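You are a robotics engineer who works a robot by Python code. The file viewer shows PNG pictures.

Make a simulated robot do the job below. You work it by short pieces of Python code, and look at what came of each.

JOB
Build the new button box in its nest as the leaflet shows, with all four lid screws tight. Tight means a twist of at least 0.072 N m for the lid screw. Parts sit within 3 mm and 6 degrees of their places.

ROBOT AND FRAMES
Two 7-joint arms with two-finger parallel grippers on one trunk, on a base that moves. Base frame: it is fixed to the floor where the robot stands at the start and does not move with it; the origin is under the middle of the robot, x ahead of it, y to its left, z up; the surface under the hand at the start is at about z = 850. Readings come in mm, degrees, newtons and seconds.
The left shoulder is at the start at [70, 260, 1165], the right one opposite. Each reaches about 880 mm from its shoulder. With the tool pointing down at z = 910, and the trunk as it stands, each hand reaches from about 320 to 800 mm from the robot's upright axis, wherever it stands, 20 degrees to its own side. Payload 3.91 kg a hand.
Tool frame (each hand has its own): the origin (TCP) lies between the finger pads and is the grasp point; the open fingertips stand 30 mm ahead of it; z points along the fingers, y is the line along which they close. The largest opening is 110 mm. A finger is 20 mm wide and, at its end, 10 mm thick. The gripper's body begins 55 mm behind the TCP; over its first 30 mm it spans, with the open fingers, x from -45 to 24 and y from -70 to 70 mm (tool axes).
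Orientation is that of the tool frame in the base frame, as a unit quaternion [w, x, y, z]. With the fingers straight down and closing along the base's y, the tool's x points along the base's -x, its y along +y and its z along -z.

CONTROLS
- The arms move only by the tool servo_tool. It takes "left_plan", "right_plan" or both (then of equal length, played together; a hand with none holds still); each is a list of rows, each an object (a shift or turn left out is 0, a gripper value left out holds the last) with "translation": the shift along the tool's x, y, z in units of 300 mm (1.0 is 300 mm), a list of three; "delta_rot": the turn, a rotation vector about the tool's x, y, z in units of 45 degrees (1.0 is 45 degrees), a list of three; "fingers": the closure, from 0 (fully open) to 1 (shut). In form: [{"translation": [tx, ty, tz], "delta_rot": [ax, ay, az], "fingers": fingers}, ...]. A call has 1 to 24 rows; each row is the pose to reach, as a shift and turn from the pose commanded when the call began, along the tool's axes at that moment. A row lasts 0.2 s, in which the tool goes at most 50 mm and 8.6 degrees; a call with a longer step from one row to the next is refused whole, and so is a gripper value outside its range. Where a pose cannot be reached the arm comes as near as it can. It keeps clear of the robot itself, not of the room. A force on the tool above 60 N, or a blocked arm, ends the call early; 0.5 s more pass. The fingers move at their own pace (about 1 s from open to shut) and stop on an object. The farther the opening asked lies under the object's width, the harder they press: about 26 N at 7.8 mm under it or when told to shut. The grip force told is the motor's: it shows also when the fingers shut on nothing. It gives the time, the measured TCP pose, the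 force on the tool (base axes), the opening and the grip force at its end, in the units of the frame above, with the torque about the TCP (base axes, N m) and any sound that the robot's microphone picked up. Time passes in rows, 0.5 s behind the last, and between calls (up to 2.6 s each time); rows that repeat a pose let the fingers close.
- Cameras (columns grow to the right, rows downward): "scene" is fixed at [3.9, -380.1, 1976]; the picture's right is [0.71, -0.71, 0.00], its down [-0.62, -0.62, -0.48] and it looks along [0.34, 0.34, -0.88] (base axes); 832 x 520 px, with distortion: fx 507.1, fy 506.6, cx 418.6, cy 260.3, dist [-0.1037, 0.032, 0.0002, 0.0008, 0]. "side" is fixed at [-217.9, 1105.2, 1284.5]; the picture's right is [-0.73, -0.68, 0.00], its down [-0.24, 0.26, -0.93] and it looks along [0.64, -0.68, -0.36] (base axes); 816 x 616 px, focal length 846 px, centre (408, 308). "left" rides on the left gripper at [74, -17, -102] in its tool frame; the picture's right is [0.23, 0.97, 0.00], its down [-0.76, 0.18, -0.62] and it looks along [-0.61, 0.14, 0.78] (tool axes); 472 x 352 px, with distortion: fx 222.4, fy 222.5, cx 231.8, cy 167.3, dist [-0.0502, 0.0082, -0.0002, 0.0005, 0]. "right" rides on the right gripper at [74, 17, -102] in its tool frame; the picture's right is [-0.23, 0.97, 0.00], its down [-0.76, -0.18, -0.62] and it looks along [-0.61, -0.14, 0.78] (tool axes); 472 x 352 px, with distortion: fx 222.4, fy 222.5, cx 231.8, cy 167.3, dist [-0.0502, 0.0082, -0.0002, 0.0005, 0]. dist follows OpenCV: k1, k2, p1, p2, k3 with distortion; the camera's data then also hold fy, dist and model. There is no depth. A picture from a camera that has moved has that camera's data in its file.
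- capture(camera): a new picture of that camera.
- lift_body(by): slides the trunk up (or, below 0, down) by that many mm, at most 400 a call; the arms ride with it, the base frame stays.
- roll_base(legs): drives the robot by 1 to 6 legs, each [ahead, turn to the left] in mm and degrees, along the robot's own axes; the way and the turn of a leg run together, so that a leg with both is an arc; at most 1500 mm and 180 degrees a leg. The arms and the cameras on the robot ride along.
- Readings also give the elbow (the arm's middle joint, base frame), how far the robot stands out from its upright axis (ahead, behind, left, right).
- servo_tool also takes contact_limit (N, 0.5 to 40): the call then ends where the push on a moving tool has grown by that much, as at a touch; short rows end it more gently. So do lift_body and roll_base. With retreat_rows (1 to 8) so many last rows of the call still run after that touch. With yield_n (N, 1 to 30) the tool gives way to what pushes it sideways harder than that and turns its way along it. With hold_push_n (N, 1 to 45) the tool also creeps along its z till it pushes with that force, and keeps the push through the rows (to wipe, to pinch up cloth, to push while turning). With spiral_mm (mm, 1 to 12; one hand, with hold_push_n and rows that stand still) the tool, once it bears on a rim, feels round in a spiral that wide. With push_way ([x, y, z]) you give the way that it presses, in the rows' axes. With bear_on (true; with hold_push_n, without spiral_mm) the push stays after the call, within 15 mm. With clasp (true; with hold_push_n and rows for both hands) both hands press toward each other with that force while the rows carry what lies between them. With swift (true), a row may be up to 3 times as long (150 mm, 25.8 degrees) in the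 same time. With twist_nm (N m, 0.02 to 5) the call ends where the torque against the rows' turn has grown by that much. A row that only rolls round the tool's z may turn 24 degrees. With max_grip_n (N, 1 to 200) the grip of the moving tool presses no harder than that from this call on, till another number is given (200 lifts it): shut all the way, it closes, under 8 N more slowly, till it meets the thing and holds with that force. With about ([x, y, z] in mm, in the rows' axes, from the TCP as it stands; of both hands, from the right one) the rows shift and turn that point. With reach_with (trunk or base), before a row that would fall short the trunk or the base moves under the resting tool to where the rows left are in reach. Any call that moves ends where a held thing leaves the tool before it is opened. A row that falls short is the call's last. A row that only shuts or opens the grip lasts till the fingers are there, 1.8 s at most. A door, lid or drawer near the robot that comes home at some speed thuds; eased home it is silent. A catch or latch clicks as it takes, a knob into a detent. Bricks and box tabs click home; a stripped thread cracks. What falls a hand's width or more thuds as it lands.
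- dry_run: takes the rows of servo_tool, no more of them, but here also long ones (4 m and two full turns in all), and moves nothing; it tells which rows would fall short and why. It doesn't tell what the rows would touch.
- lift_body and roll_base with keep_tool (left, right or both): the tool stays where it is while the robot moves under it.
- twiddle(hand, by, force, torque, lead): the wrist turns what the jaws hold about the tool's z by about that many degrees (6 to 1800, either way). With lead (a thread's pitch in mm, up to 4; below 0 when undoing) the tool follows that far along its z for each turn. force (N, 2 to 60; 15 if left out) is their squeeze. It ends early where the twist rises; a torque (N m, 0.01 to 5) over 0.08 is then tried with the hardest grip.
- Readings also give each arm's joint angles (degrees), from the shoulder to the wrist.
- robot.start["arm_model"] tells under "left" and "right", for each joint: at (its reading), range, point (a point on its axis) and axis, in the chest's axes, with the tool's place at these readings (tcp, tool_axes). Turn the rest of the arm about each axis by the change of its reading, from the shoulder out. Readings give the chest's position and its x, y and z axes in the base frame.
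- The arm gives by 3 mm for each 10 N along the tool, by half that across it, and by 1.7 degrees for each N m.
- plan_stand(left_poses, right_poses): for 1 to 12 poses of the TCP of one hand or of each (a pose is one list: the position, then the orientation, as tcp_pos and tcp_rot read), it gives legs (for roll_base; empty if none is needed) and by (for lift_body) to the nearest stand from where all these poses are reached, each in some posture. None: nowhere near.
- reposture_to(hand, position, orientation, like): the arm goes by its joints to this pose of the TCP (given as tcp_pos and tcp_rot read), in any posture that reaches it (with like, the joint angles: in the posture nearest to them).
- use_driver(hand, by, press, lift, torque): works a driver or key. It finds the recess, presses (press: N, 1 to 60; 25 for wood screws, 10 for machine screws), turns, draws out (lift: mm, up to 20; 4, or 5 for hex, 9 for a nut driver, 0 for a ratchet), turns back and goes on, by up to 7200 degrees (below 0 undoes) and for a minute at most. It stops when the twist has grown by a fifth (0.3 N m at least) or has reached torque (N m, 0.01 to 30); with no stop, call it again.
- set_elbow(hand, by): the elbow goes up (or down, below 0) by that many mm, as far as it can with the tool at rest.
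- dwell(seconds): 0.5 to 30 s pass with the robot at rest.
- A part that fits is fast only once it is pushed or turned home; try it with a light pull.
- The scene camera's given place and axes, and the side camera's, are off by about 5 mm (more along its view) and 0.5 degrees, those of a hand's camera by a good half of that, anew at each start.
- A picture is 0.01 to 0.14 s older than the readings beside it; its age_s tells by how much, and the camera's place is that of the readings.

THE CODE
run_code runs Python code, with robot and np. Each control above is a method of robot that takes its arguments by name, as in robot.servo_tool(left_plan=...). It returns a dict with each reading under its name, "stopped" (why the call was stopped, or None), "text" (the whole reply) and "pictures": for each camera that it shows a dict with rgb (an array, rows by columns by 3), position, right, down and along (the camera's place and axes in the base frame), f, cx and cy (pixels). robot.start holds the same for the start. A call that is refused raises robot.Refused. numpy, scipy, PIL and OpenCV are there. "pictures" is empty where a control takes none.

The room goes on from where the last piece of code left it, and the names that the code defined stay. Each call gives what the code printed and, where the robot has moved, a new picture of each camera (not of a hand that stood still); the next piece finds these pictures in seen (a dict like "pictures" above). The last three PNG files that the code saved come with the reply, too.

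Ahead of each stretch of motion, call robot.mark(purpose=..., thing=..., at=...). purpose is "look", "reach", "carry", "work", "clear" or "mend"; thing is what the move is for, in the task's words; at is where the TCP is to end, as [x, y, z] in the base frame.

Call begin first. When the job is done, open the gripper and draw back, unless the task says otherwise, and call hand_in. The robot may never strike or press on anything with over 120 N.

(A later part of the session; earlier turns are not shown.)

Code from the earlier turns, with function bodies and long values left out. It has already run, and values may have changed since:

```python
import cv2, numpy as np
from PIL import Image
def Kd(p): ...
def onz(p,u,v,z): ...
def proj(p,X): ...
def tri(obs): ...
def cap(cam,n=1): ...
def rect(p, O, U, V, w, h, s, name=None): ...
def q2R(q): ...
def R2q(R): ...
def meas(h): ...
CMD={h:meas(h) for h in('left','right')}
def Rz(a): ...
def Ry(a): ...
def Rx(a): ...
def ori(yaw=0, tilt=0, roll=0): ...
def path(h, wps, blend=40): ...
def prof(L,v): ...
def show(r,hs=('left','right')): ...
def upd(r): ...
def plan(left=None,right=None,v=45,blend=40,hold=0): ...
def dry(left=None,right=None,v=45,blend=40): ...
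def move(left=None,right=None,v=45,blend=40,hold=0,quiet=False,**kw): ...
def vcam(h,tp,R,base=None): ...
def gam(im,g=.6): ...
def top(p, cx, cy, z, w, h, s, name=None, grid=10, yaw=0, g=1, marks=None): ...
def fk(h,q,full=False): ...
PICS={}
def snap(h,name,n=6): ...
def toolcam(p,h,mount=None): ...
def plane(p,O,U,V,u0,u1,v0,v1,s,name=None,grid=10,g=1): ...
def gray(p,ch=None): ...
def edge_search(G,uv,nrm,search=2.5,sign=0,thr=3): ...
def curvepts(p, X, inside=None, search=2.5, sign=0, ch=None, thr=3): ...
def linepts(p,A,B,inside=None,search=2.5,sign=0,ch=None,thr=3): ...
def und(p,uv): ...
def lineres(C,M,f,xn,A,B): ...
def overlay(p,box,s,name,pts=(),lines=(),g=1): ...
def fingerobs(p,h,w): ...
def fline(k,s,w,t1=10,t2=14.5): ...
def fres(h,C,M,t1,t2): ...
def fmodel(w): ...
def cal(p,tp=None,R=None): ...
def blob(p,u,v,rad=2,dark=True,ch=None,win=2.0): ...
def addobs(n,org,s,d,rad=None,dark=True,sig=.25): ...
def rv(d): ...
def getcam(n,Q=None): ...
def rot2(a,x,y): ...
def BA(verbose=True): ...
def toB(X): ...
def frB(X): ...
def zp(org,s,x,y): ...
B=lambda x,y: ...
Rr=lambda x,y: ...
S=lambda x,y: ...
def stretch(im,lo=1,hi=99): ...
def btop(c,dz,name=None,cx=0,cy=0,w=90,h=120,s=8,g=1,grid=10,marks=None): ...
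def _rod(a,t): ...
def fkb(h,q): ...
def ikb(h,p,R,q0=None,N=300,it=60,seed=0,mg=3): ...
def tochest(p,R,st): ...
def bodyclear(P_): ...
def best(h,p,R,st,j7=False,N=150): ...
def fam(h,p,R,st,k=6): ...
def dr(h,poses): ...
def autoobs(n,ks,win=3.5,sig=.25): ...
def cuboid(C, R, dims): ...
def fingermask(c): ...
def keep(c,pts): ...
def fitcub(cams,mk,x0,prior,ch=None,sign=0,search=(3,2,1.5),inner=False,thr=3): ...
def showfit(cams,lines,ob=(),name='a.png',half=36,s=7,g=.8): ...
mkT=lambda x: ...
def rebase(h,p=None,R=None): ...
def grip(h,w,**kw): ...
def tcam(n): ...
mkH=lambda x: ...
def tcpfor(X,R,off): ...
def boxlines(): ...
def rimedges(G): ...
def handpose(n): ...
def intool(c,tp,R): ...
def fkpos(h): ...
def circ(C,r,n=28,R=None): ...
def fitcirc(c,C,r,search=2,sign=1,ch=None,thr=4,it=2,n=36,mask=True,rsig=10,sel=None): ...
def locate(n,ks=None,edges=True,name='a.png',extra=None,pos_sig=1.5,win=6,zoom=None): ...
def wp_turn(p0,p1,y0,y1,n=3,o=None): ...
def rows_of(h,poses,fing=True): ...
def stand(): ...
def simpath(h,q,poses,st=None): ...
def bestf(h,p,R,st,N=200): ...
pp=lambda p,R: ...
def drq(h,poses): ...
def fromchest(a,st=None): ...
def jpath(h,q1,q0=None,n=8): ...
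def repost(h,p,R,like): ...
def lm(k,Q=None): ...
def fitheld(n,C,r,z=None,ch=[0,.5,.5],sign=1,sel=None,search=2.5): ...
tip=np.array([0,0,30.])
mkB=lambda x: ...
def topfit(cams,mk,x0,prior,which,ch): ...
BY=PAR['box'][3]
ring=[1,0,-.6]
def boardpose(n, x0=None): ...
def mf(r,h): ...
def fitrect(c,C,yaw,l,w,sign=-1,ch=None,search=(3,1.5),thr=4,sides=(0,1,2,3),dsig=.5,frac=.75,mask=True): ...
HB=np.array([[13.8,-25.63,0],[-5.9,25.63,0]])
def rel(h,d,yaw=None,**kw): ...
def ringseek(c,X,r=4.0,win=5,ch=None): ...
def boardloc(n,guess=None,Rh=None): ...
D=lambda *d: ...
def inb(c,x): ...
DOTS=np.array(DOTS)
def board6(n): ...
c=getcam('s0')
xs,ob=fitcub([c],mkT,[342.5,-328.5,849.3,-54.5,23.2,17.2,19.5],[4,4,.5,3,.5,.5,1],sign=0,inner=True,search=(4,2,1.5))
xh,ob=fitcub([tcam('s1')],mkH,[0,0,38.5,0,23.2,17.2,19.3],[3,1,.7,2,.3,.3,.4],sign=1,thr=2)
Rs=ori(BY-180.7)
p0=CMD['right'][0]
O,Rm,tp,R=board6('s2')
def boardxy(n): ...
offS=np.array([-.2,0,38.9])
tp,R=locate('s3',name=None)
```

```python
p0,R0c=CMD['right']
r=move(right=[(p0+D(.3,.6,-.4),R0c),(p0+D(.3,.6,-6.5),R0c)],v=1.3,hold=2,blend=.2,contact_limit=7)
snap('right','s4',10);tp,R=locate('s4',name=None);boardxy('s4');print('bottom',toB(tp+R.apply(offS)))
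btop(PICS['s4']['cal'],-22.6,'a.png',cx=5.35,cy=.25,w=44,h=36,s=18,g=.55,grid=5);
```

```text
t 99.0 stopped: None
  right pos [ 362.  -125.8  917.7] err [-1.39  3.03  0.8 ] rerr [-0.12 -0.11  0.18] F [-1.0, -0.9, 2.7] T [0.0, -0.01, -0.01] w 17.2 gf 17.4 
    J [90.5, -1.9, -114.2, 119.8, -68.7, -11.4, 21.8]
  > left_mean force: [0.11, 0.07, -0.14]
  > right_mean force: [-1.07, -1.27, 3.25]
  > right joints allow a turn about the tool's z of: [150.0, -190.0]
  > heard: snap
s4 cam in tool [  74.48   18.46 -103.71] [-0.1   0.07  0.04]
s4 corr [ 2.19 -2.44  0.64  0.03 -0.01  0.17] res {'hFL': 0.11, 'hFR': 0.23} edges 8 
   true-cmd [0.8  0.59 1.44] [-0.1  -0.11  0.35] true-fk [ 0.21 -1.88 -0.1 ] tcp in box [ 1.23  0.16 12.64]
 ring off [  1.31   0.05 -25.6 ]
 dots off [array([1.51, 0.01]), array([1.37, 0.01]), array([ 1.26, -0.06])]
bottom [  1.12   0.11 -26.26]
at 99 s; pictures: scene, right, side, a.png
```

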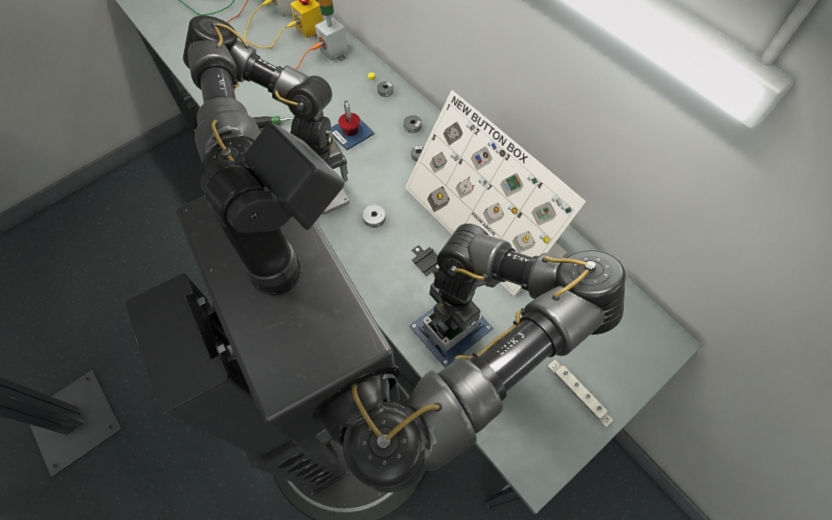

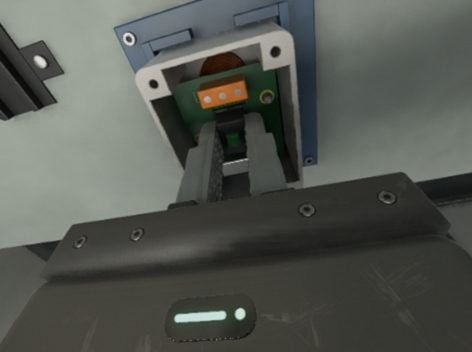

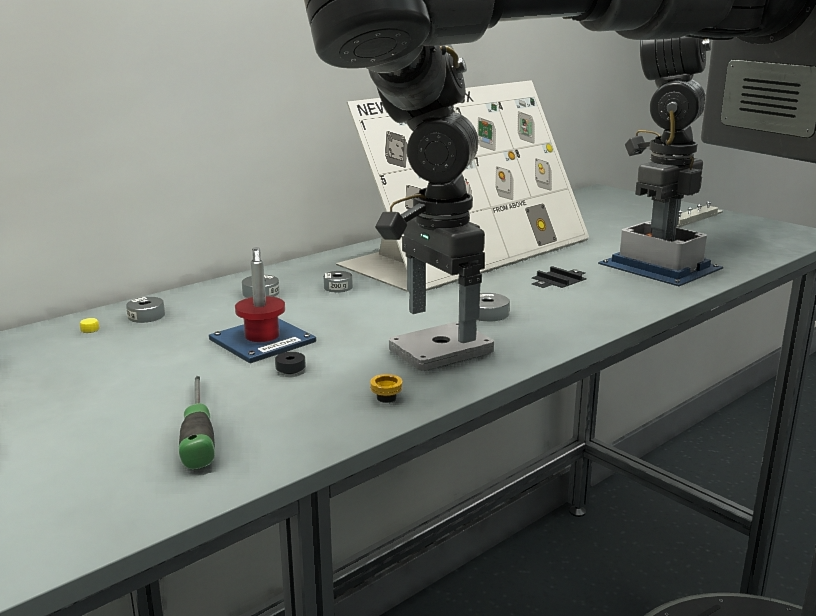

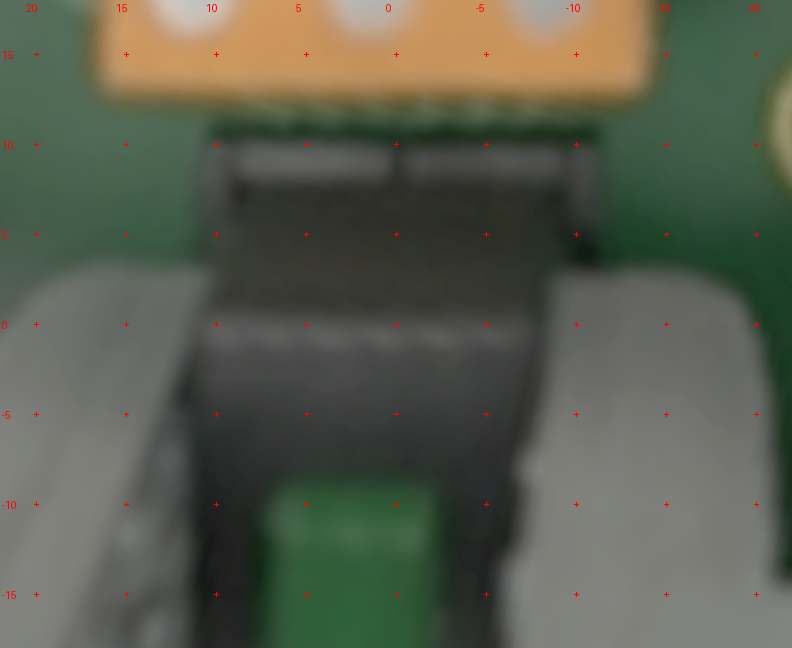

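```python
robot.mark(purpose='work',thing='switch',at=tp.tolist())
pS=CMD['right'][0].copy()
r=rel('right',[-.3,0,2.6],v=1.5,hold=3)
snap('right','s5',10);tp,R=locate('s5',name=None);boardxy('s5');print('bottom',toB(tp+R.apply(offS)))
for n in('s3','s4','s5'): print(n,'nest screw',blob(PICS[n],130,38,2,win=4),'dot',blob(PICS[n],222.5,95,3.2,False,[0,0,1],win=5),PICS[n]['holes'])
Image.fromarray(np.hstack([overlay(PICS[n],(170,50,300,180),6,None,g=.6) for n in('s4','s5')])).save('a.png')
```

```text
t 100.1 stopped: None
  right pos [ 362.7 -125.4  919. ] err [-0.39  3.4  -0.5 ] rerr [-0.12 -0.11  0.18] F [1.0, -0.8, -0.9] T [-0.03, -0.01, -0.02] w 17.2 gf 18.8 
    J [90.6, -2.0, -114.1, 120.0, -68.8, -11.4, 22.1]
  > left_mean force: [-0.07, 0.07, 0.41]
  > right_mean force: [-0.28, -0.83, -0.78]
  > right joints allow a turn about the tool's z of: [150.0, -190.0]
s5 cam in tool [  74.04   18.11 -103.41] [-0.08  0.02  0.13]
s5 corr [ 1.05 -2.48  0.21 -0.01  0.04  0.1 ] res {'hFL': 0.08, 'hFR': 0.27} edges 8 
   true-cmd [ 0.65  0.92 -0.29] [-0.13 -0.07  0.28] true-fk [ 0.3  -1.58  0.15] tcp in box [ 0.76  0.48 13.51]
 ring off [  0.36   0.26 -25.6 ]
 dots off [array([0.74, 0.45]), array([0.6 , 0.46]), array([0.48, 0.33])]
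bottom [  0.61   0.4  -25.39]
s3 nest screw (np.float64(129.25), np.float64(36.0)) dot (np.float64(220.75), np.float64(91.875)) {'hFL': array([153.9 ,  79.23]), 'hFR': array([271.49,  47.52])}
s4 nest screw (np.float64(127.5), np.float64(37.875)) dot (np.float64(221.75), np.float64(95.25)) {'hFL': array([153.2 ,  83.68]), 'hFR': array([274.94,  51.48])}
s5 nest screw (np.float64(128.875), np.float64(38.75)) dot (np.float64(221.625), np.float64(95.25)) {'hFL': array([153.74,  82.29]), 'hFR': array([275.14,  49.86])}
at 100 s; pictures: scene, side, a.png
```

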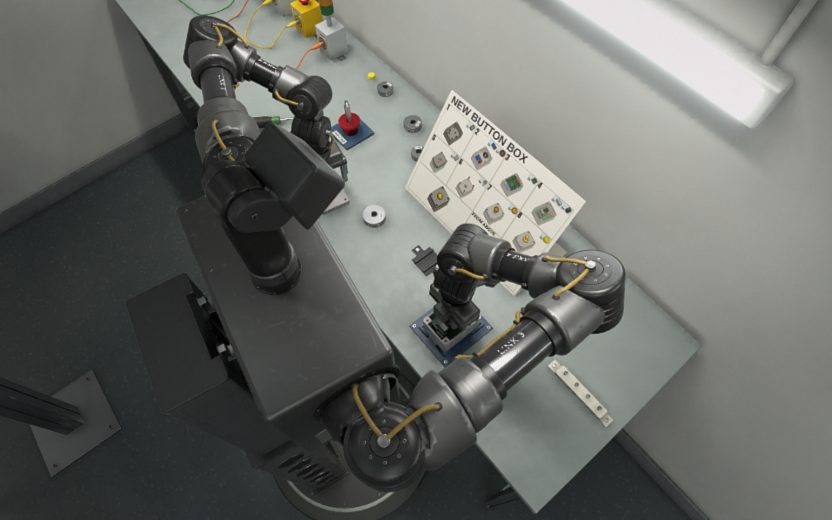

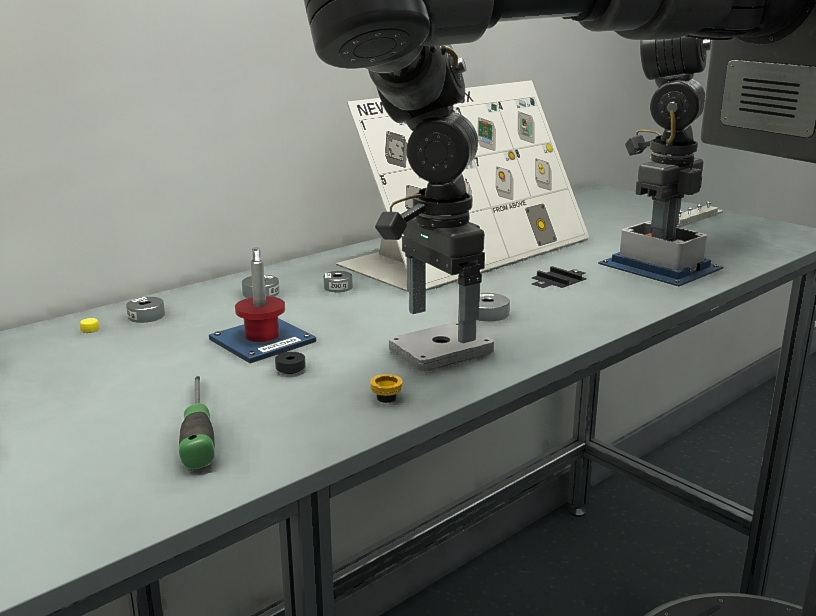

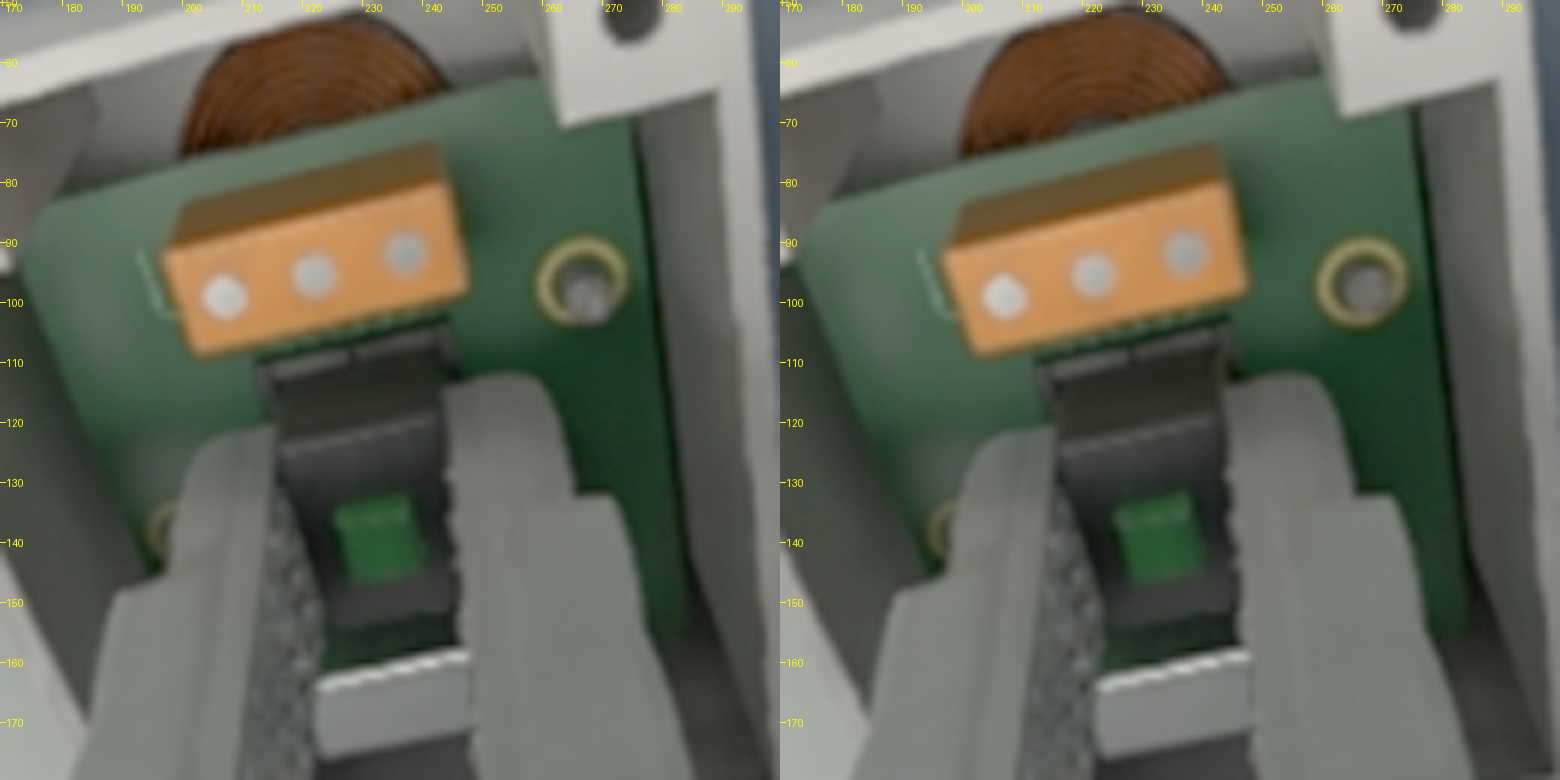

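```python
r=move(right=[(pS+D(-.5,0,1),CMD['right'][1])],v=2,quiet=True)
robot.mark(purpose='reach',thing='silver module',at=frB([1.5,1,21]).tolist())
r=grip('right',30)
rebase('right',frB([.7,.3,12.8]),Rz(.3)*CMD['right'][1])
Rp=ori(BY-90.5)
r=move(right=[(frB([.7,.3,42]),None,30),(frB([1.5,1,43]),Rp,42),(frB([1.5,1,26]),Rp,42)],v=45,hold=2,blend=10)
snap('right','m0',10);tp,R=locate('m0',name=None);c=PICS['m0']['cal']
overlay(c,(150,50,330,190),7,'a.png',[],[e[:2] for e in cuboid(frB([-24.6,2.4,-25.8]),Rz(BY),[11.5,25.1,15])[0]],g=.6);
```

```text
t 101.2 stopped: None
  right pos [ 362.  -127.   918.4] err [-0.9   1.78  0.5 ] rerr [-0.13 -0.22  0.18] F [0.4, -0.2, -0.4] T [0.0, -0.02, 0.01] w 29.9 gf 0.1 
    J [90.4, -1.9, -114.1, 120.1, -68.7, -11.6, 22.0]
  > left_mean force: [-0.17, -0.18, 0.09]
  > right_mean force: [0.25, 0.12, 0.26]
  > right joints allow a turn about the tool's z of: [150.0, -190.0]
t 105.0 stopped: None
  right pos [ 362.3 -126.   931. ] err [-2.24  1.44 -0.7 ] rerr [-0.09 -0.08 -0.21] F [-0.4, -0.2, 0.0] T [0.01, 0.01, 0.0] w 43.0 gf 0.1 
    J [94.4, -3.0, -116.3, 121.2, -64.9, -9.6, -66.8]
  > left_mean force: [0.12, -0.12, -0.03]
  > right_mean force: [0.16, 0.39, -0.11]
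  > right joints allow a turn about the tool's z of: [240.0, -100.0]
m0 cam in tool [  73.59   18.14 -103.37] [-0.06 -0.04  0.01]
m0 corr [ 0.91  0.12  0.87 -0.02  0.05  0.18] res {'hFL': 0.16, 'hNL': 0.14} edges 8 
   true-cmd [-1.32  1.56  0.17] [-0.11 -0.03 -0.03] true-fk [0.19 0.71 0.31] tcp in box [ 0.03  2.42 26.17]
at 105 s; pictures: scene, right, side, a.png
```

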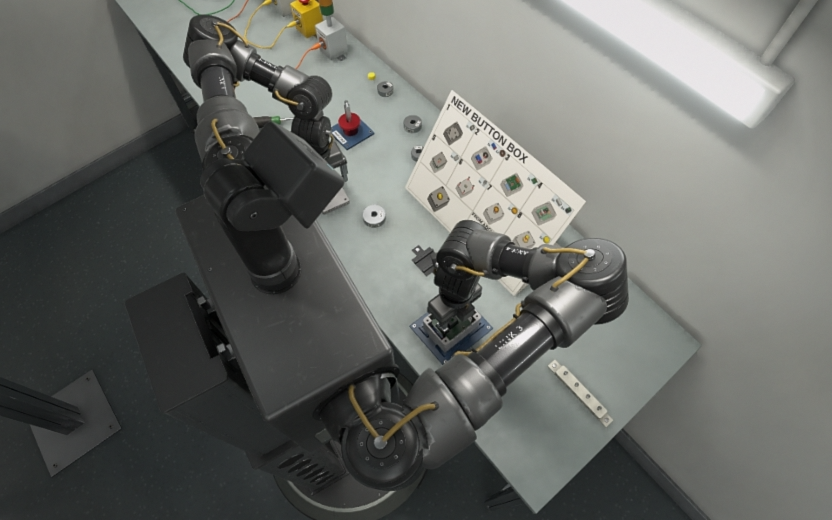

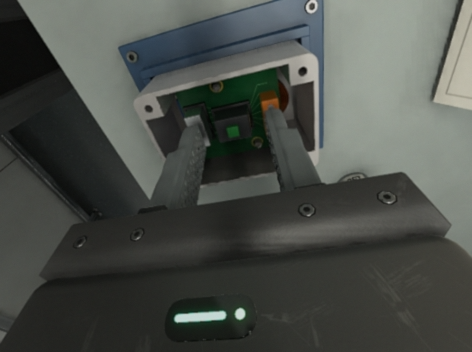

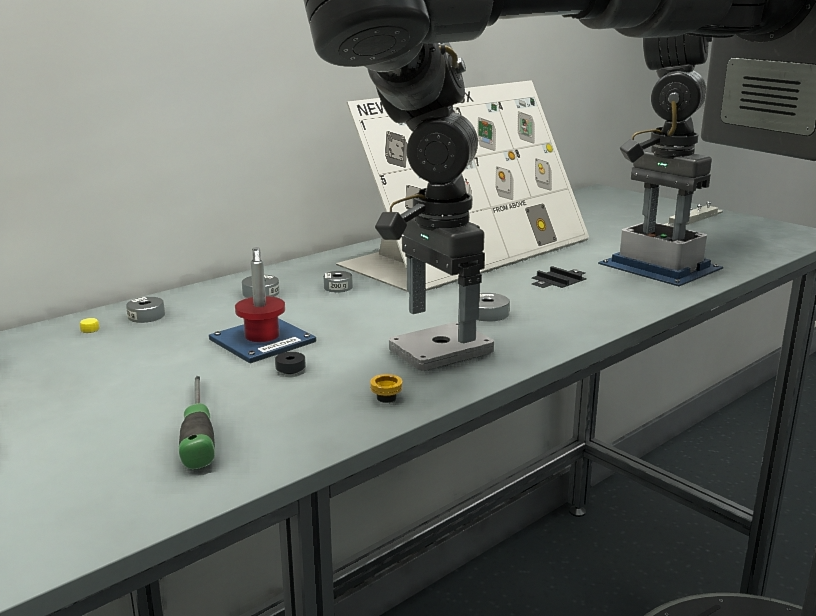

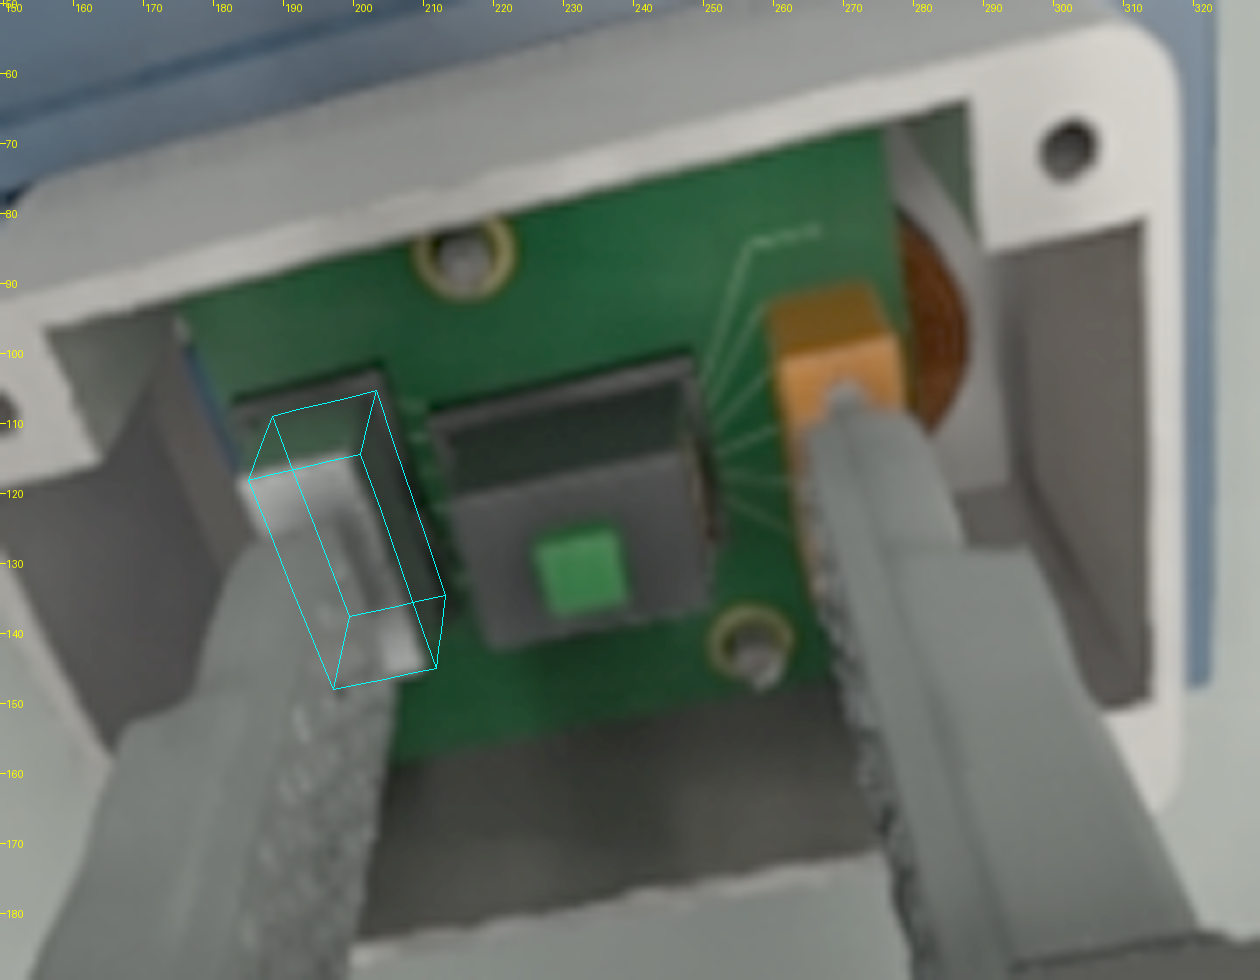

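```python
robot.mark(purpose='work',thing='silver module',at=frB([1,1.5,19]).tolist())
pM=CMD['right'][0].copy()
r=move(right=[(pM+D(.8,-.7,-4),Rp),(pM+D(.8,-.7,-13),Rp)],v=2.5,hold=3,blend=1)
snap('right','m1',8);tp,R=locate('m1',name=None);c=PICS['m1']['cal']
overlay(c,(150,50,330,190),7,'a.png',[],[e[:2] for e in cuboid(frB([-24.6,2.4,-25.8]),Rz(BY),[11.5,25.1,15])[0]],g=.6);
```

```text
t 107.1 stopped: None
  right pos [ 364.  -127.6  926.6] err [-1.26  0.61  7.9 ] rerr [-0.01 -0.16 -0.21] F [1.0, -2.4, 22.2] T [0.01, 0.03, 0.0] w 43.2 gf 0.4 
    J [93.6, -2.8, -116.8, 120.4, -64.7, -10.2, -67.8]
  > left_mean force: [-0.16, -0.25, -0.16]
  > right_mean force: [-0.23, -2.96, 23.62]
  > right joints allow a turn about the tool's z of: [240.0, -100.0]
  > heard: snap
m1 cam in tool [  73.8    17.87 -102.54] [-0.08  0.01  0.06]
m1 corr [ 0.05  0.59 -0.5  -0.03  0.04  0.13] res {'hFL': 0.17, 'hNL': 0.04} edges 8 
   true-cmd [-1.22  1.2   7.4 ] [-0.04 -0.13 -0.08] true-fk [-0.2   0.23  0.84] tcp in box [ 0.97  1.38 20.4 ]
at 107 s; pictures: scene, right, side, a.png
```

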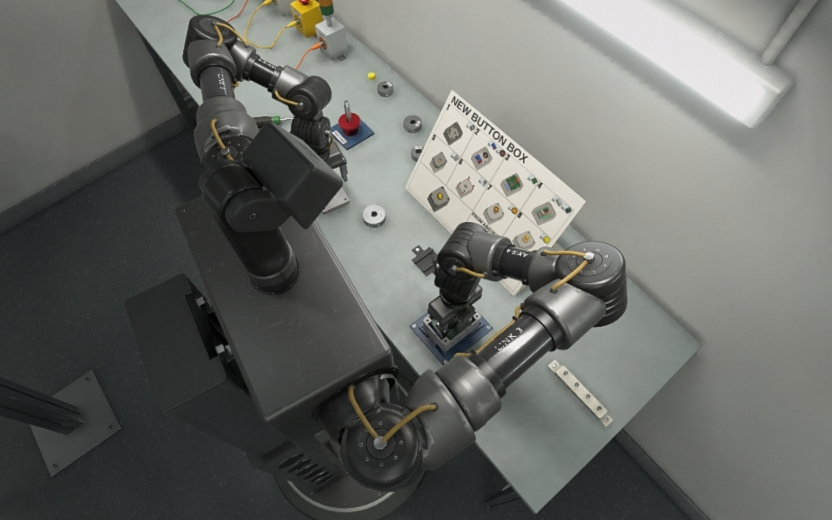

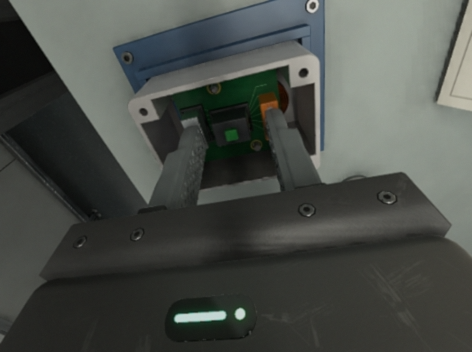

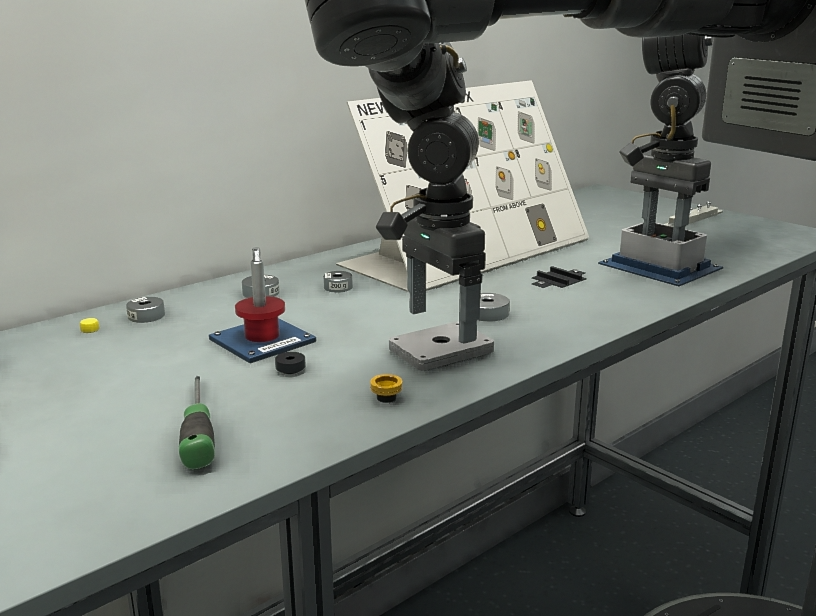

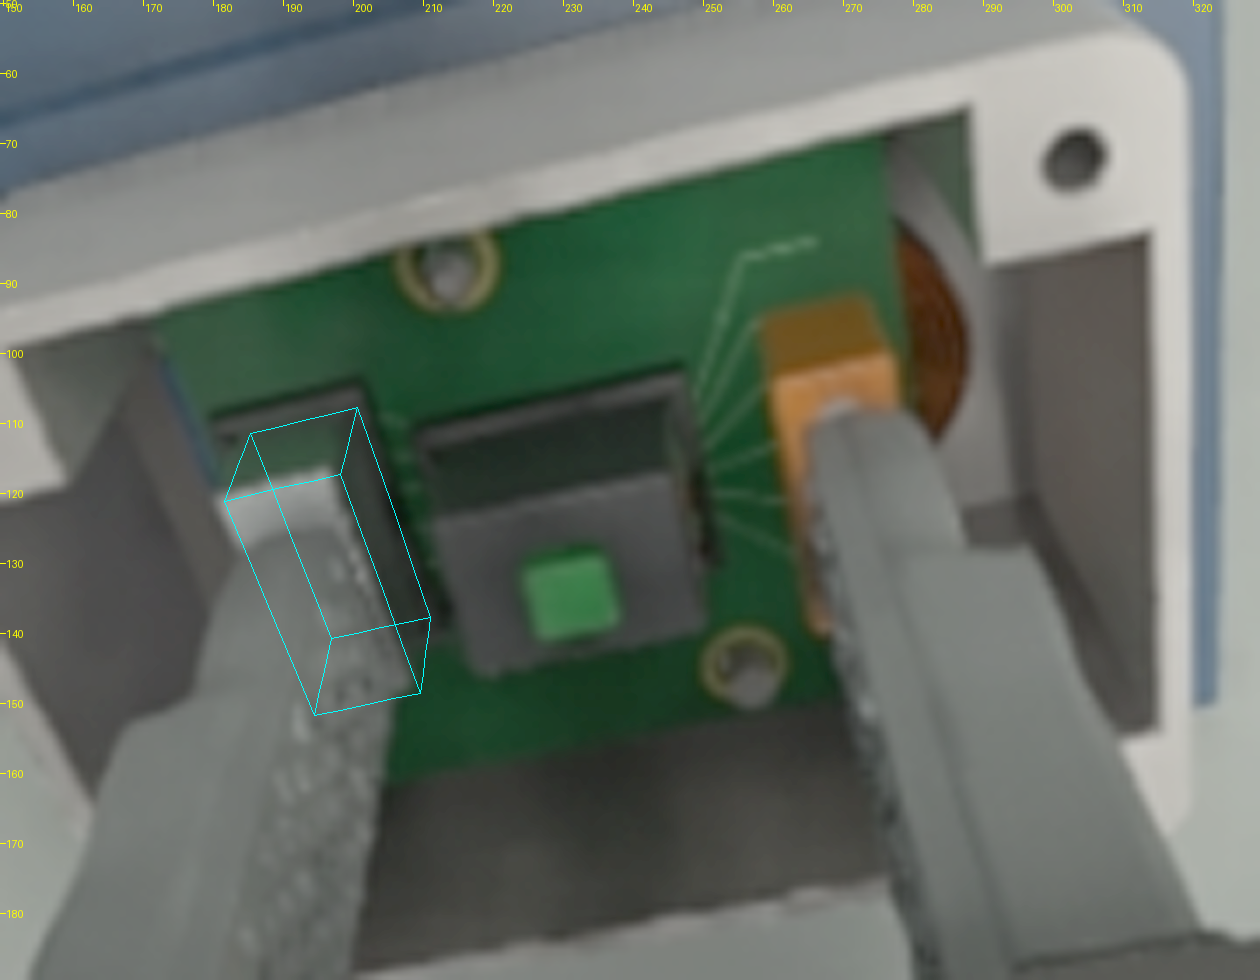

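```python
robot.mark(purpose='clear',thing='silver module',at=frB([1,1.5,34]).tolist())
r=move(right=[(pM+D(.8,-.7,8),Rp)],v=8,hold=1)
snap('right','m2',10);tp,R=locate('m2',name=None)
ims=[]
for n in('w5','s3','m0','m2'):
    c=PICS[n]['cal'];ims.append(btop(c,-9.7,cx=0,cy=0,w=46,h=90,s=8,g=.6,grid=5))
Image.fromarray(np.hstack(ims)).save('a.png')
def edgeat(c,A,B_,I,sign,ch=None,se=2.5):
    pts=linepts(c,frB(A),frB(B_),frB(I),se,sign,ch);X=toB([onz(c,u,v,frB(A)[2]) for u,v in pts]);return np.median(X[:,0 if A[0]==B_[0] else 1]).round(2)
z=-9.7
for n in('m0','m1','m2'):
    c=PICS[n]['cal'];print(n,'module left',edgeat(c,[-28,14.5,z],[-21,14.5,z],[-25,0,z],-1),'terminal left',edgeat(c,[24,13.8,z],[31,13.8,z],[27,0,z],-1))
for n in('w5','s3','s4'):
    c=PICS[n]['cal'];print(n,'module near',edgeat(c,[-30.7,-3,z],[-30.7,6,z],[-25,0,z],-1),'left/right',edgeat(c,[-28,14.5,z],[-22,14.5,z],[-25,0,z],-1) if n=='w5' else '',edgeat(c,[-28,-10.5,z],[-22,-10.5,z],[-25,0,z],-1) if n=='w5' else '')
```

```text
t 108.2 stopped: None
  right pos [ 364.1 -126.9  938.3] err [-1.16  1.31 -1.4 ] rerr [ 0.08 -0.09 -0.21] F [0.2, -0.2, -0.1] T [0.0, -0.01, -0.01] w 43.2 gf 0.0 
    J [95.2, -2.7, -115.4, 121.9, -65.3, -8.9, -66.3]
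  > right joints allow a turn about the tool's z of: [240.0, -100.0]
m2 cam in tool [  73.86   16.12 -103.27] [-0.04 -0.16  0.23]
m2 corr [-0.98  0.71  0.41 -0.09  0.02  0.05] res {'hFL': 0.11, 'hNL': 0.18} edges 8 
   true-cmd [-2.14  2.03 -0.99] [-0.01 -0.06 -0.15] true-fk [-0.14  0.15 -0.11] tcp in box [-0.03  2.11 33.01]
m0 module left 15.94 terminal left 15.07
m1 module left 16.16 terminal left 15.02
m2 module left 16.08 terminal left 14.96
w5 module near -30.96 left/right 15.5 -9.96
s3 module near -30.35 left/right  
s4 module near -29.86 left/right
at 108 s; pictures: scene, right, side, a.png
```

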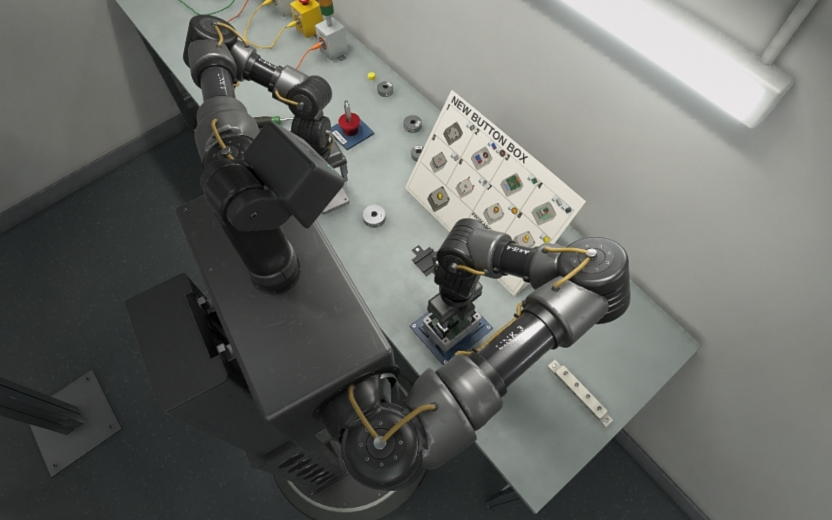

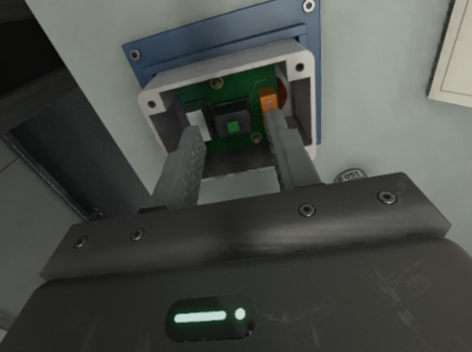

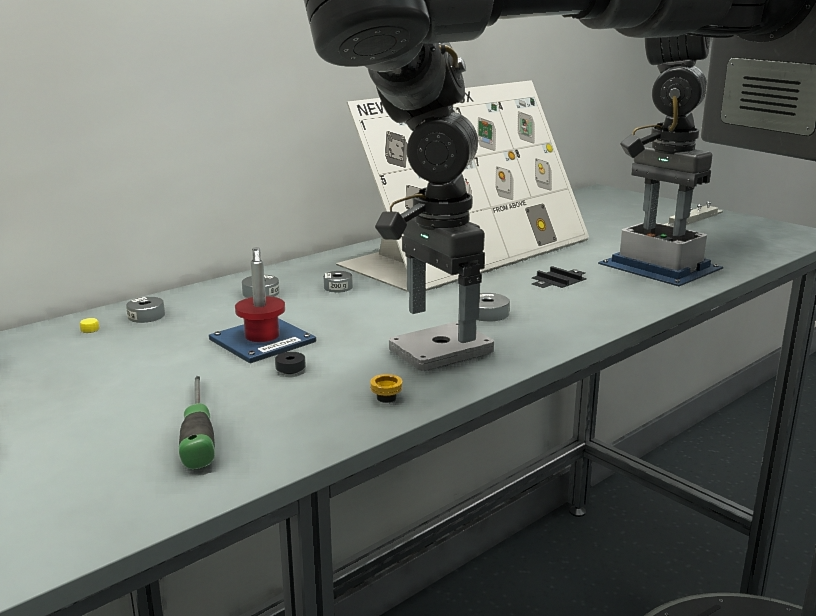

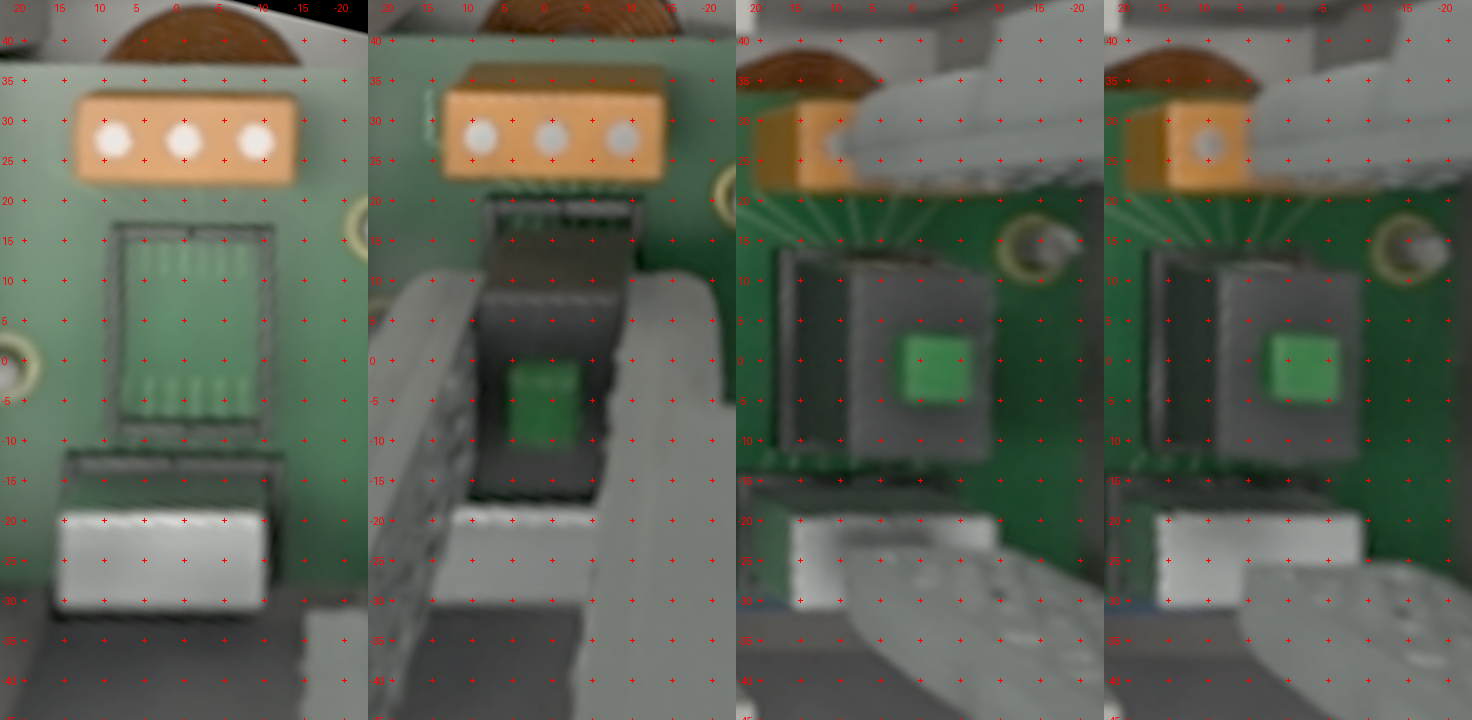

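```python
robot.mark(purpose='reach',thing='battery',at=frB([0,0,-6]).tolist())
rebase('right',tp,R);Rp=ori(BY-90.3)
r=move(right=[(frB([0,1,30]),Rp,72),(frB([0,.5,9]),Rp,72)],v=5,hold=2,blend=1)
snap('right','m3',10);tp,R=locate('m3',name=None);c=PICS['m3']['cal']
print('board edges',edgeat(c,[-35,17,-25.6],[-35,27,-25.6],[0,20,-25.6],-1,[-.5,1,-.5]),edgeat(c,[35,17,-25.6],[35,27,-25.6],[0,20,-25.6],-1,[-.5,1,-.5]),'tip',toB(tp+R.apply(tip)))
overlay(c,(120,50,350,210),6,'a.png',[],[],g=.6);
```

```text
t 110.1 stopped: None
  right pos [ 364.2 -128.4  916.5] err [ 1.21 -0.61  1.8 ] rerr [-0.01 -0.16  0.  ] F [-0.6, -0.2, 0.5] T [0.0, 0.02, 0.04] w 72.0 gf 0.0 
    J [92.6, -3.1, -118.5, 119.3, -63.5, -11.4, -69.3]
  > left_mean force: [0.04, 0.12, -0.13]
  > right_mean force: [0.38, -0.12, -0.23]
  > right joints allow a turn about the tool's z of: [240.0, -100.0]
m3 cam in tool [  73.47   18.42 -103.04] [ 0.11 -0.04  0.03]
m3 corr [ 0.48  0.09 -0.42 -0.02 -0.02  0.31] res {'hFL': 0.12, 'hNL': 0.03} edges 10 
   true-cmd [ 1.69 -0.52  1.38] [-0.03 -0.18  0.31] true-fk [-0.2   0.02  0.48] tcp in box [ 1.73  0.15 10.38]
board edges -35.35 35.39 tip [  1.83   0.14 -19.62]
at 110 s; pictures: scene, right, side, a.png
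```

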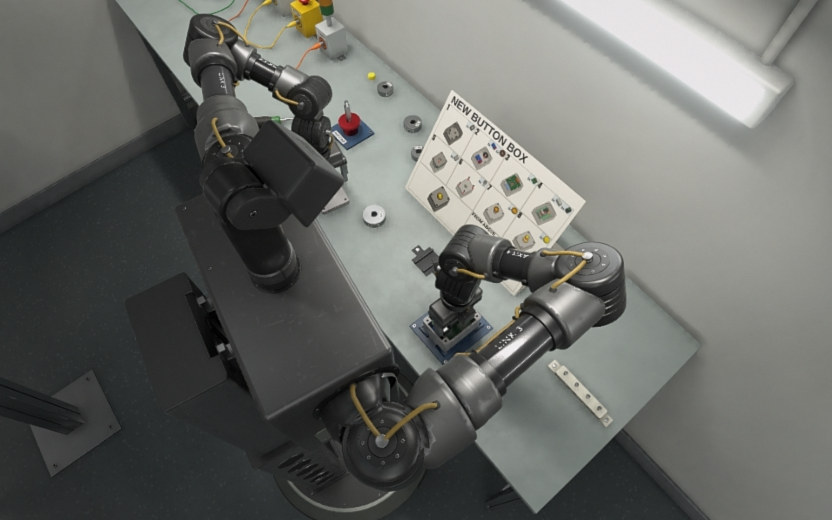

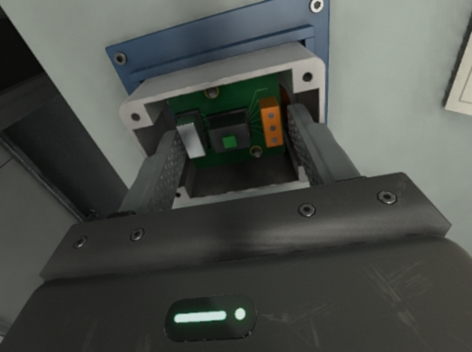

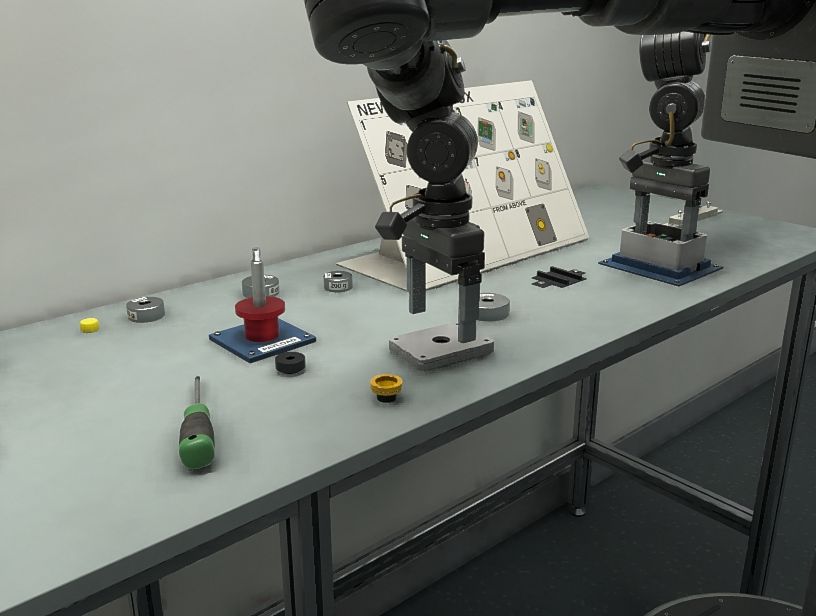

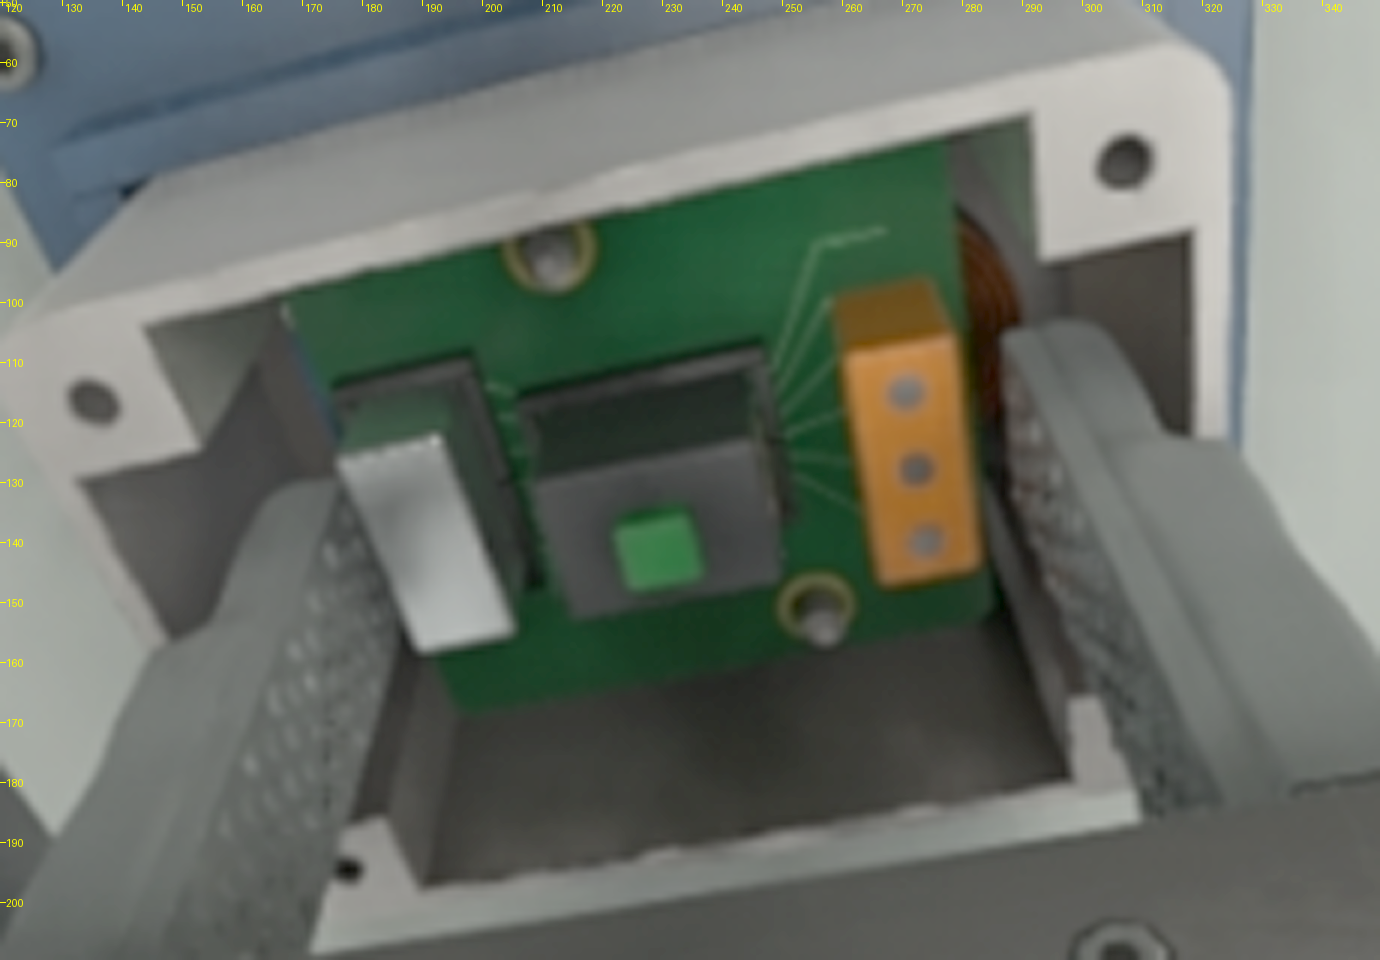

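```python
r=rel('right',[-1.4,0,-3.6],yaw=-.3,v=1.5,hold=2)
snap('right','m4',8);tp,R=locate('m4',name=None);print('tip',toB(tp+R.apply(tip)))
```

```text
t 111.4 stopped: None
  right pos [ 363.1 -127.4  911.2] err [1.5  0.25 0.1 ] rerr [-0.09 -0.08 -0.27] F [0.4, 0.0, -0.5] T [-0.01, -0.01, -0.04] w 72.0 gf 0.1 
    J [91.9, -3.2, -118.9, 119.2, -63.4, -12.0, -68.8]
  > left_mean force: [-0.08, -0.31, -0.03]
  > right_mean force: [0.5, 0.19, -0.02]
  > right joints allow a turn about the tool's z of: [240.0, -100.0]
m4 cam in tool [  72.34   17.08 -104.07] [ 0.09 -0.05 -0.08]
m4 corr [-0.35 -0.6   0.51  0.01 -0.01  0.36] res {'hFL': 0.16, 'hNL': 0.19, 'hNR': 0.09} edges 9 
   true-cmd [ 1.15 -0.35  0.61] [-0.08 -0.09  0.1 ] true-fk [0.61 0.32 0.93] tcp in box [-0.22  0.26  6.01]
tip [ -0.17   0.23 -23.99]
at 111 s; pictures: scene, right, side
```

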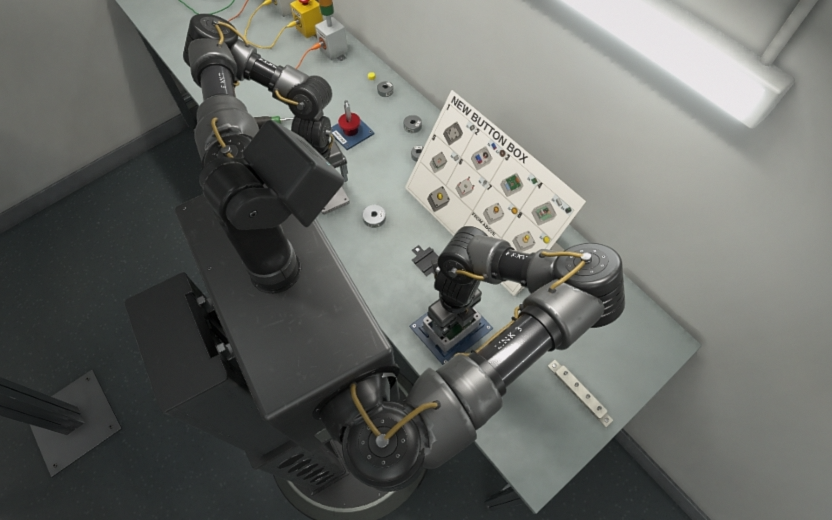

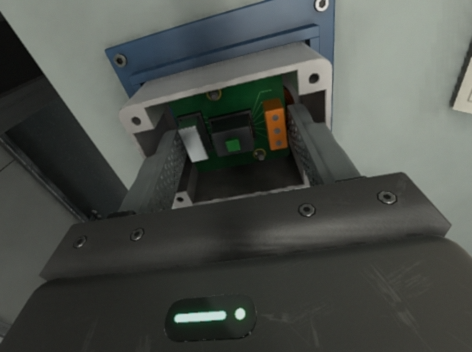

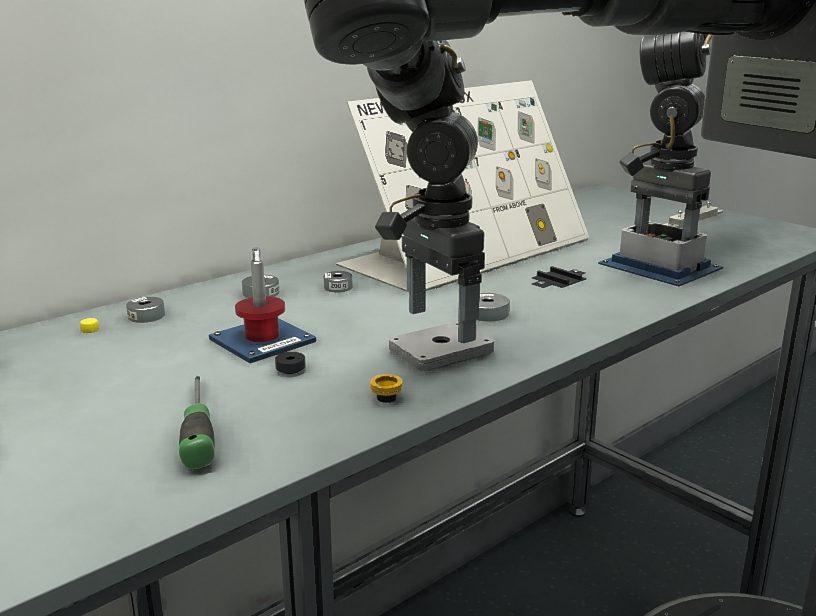

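```python
robot.mark(purpose='work',thing='battery',at=frB([0,0,-6]).tolist())
pM,RM=CMD['right'][0].copy(),CMD['right'][1];tpM=tp.copy()
r=rel('right',[.1,0,-16],v=2,hold=3,contact_limit=13)
snap('right','m5',8);tp,R=locate('m5',name=None);print('tip',toB(tp+R.apply(tip)))
overlay(PICS['m5'],(120,50,350,210),6,'a.png',[],[],g=.6);
```

```text
t 113.9 stopped: stopped in row 10 (right hand): the force on the tool changed by as much as was asked; the commanded pose now lies on the row's line, as far along as the tool got
  right pos [ 364.1 -127.8  903.7] err [ 2.4  -0.14  8.6 ] rerr [ 0.09  0.24 -0.11] F [0.7, 0.3, 1.0] T [0.05, -0.04, 0.01] w 72.0 gf 0.2 
    J [90.7, -3.1, -119.4, 118.1, -63.1, -12.5, -70.0]
  > right joints allow a turn about the tool's z of: [240.0, -100.0]
  > stopped in row 10 (right hand): the force on the tool changed by as much as was asked; the commanded pose now lies on the row's line, as far along as the tool got
m5 cam in tool [  72.56   15.88 -103.08] [-0.11  0.03  0.09]
m5 corr [-1.36 -0.17 -0.66 -0.01  0.    0.26] res {'hFL': 0.12, 'hNL': 0.16} edges 7 
   true-cmd [-1.36 -0.17 -0.66] [-0.01  0.    0.26] true-fk [ 0.6  -0.02  0.78] tcp in box [-0.24  0.29 -2.66]
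tip [ -0.36   0.32 -32.66]
at 114 s; pictures: scene, right, side, a.png
```

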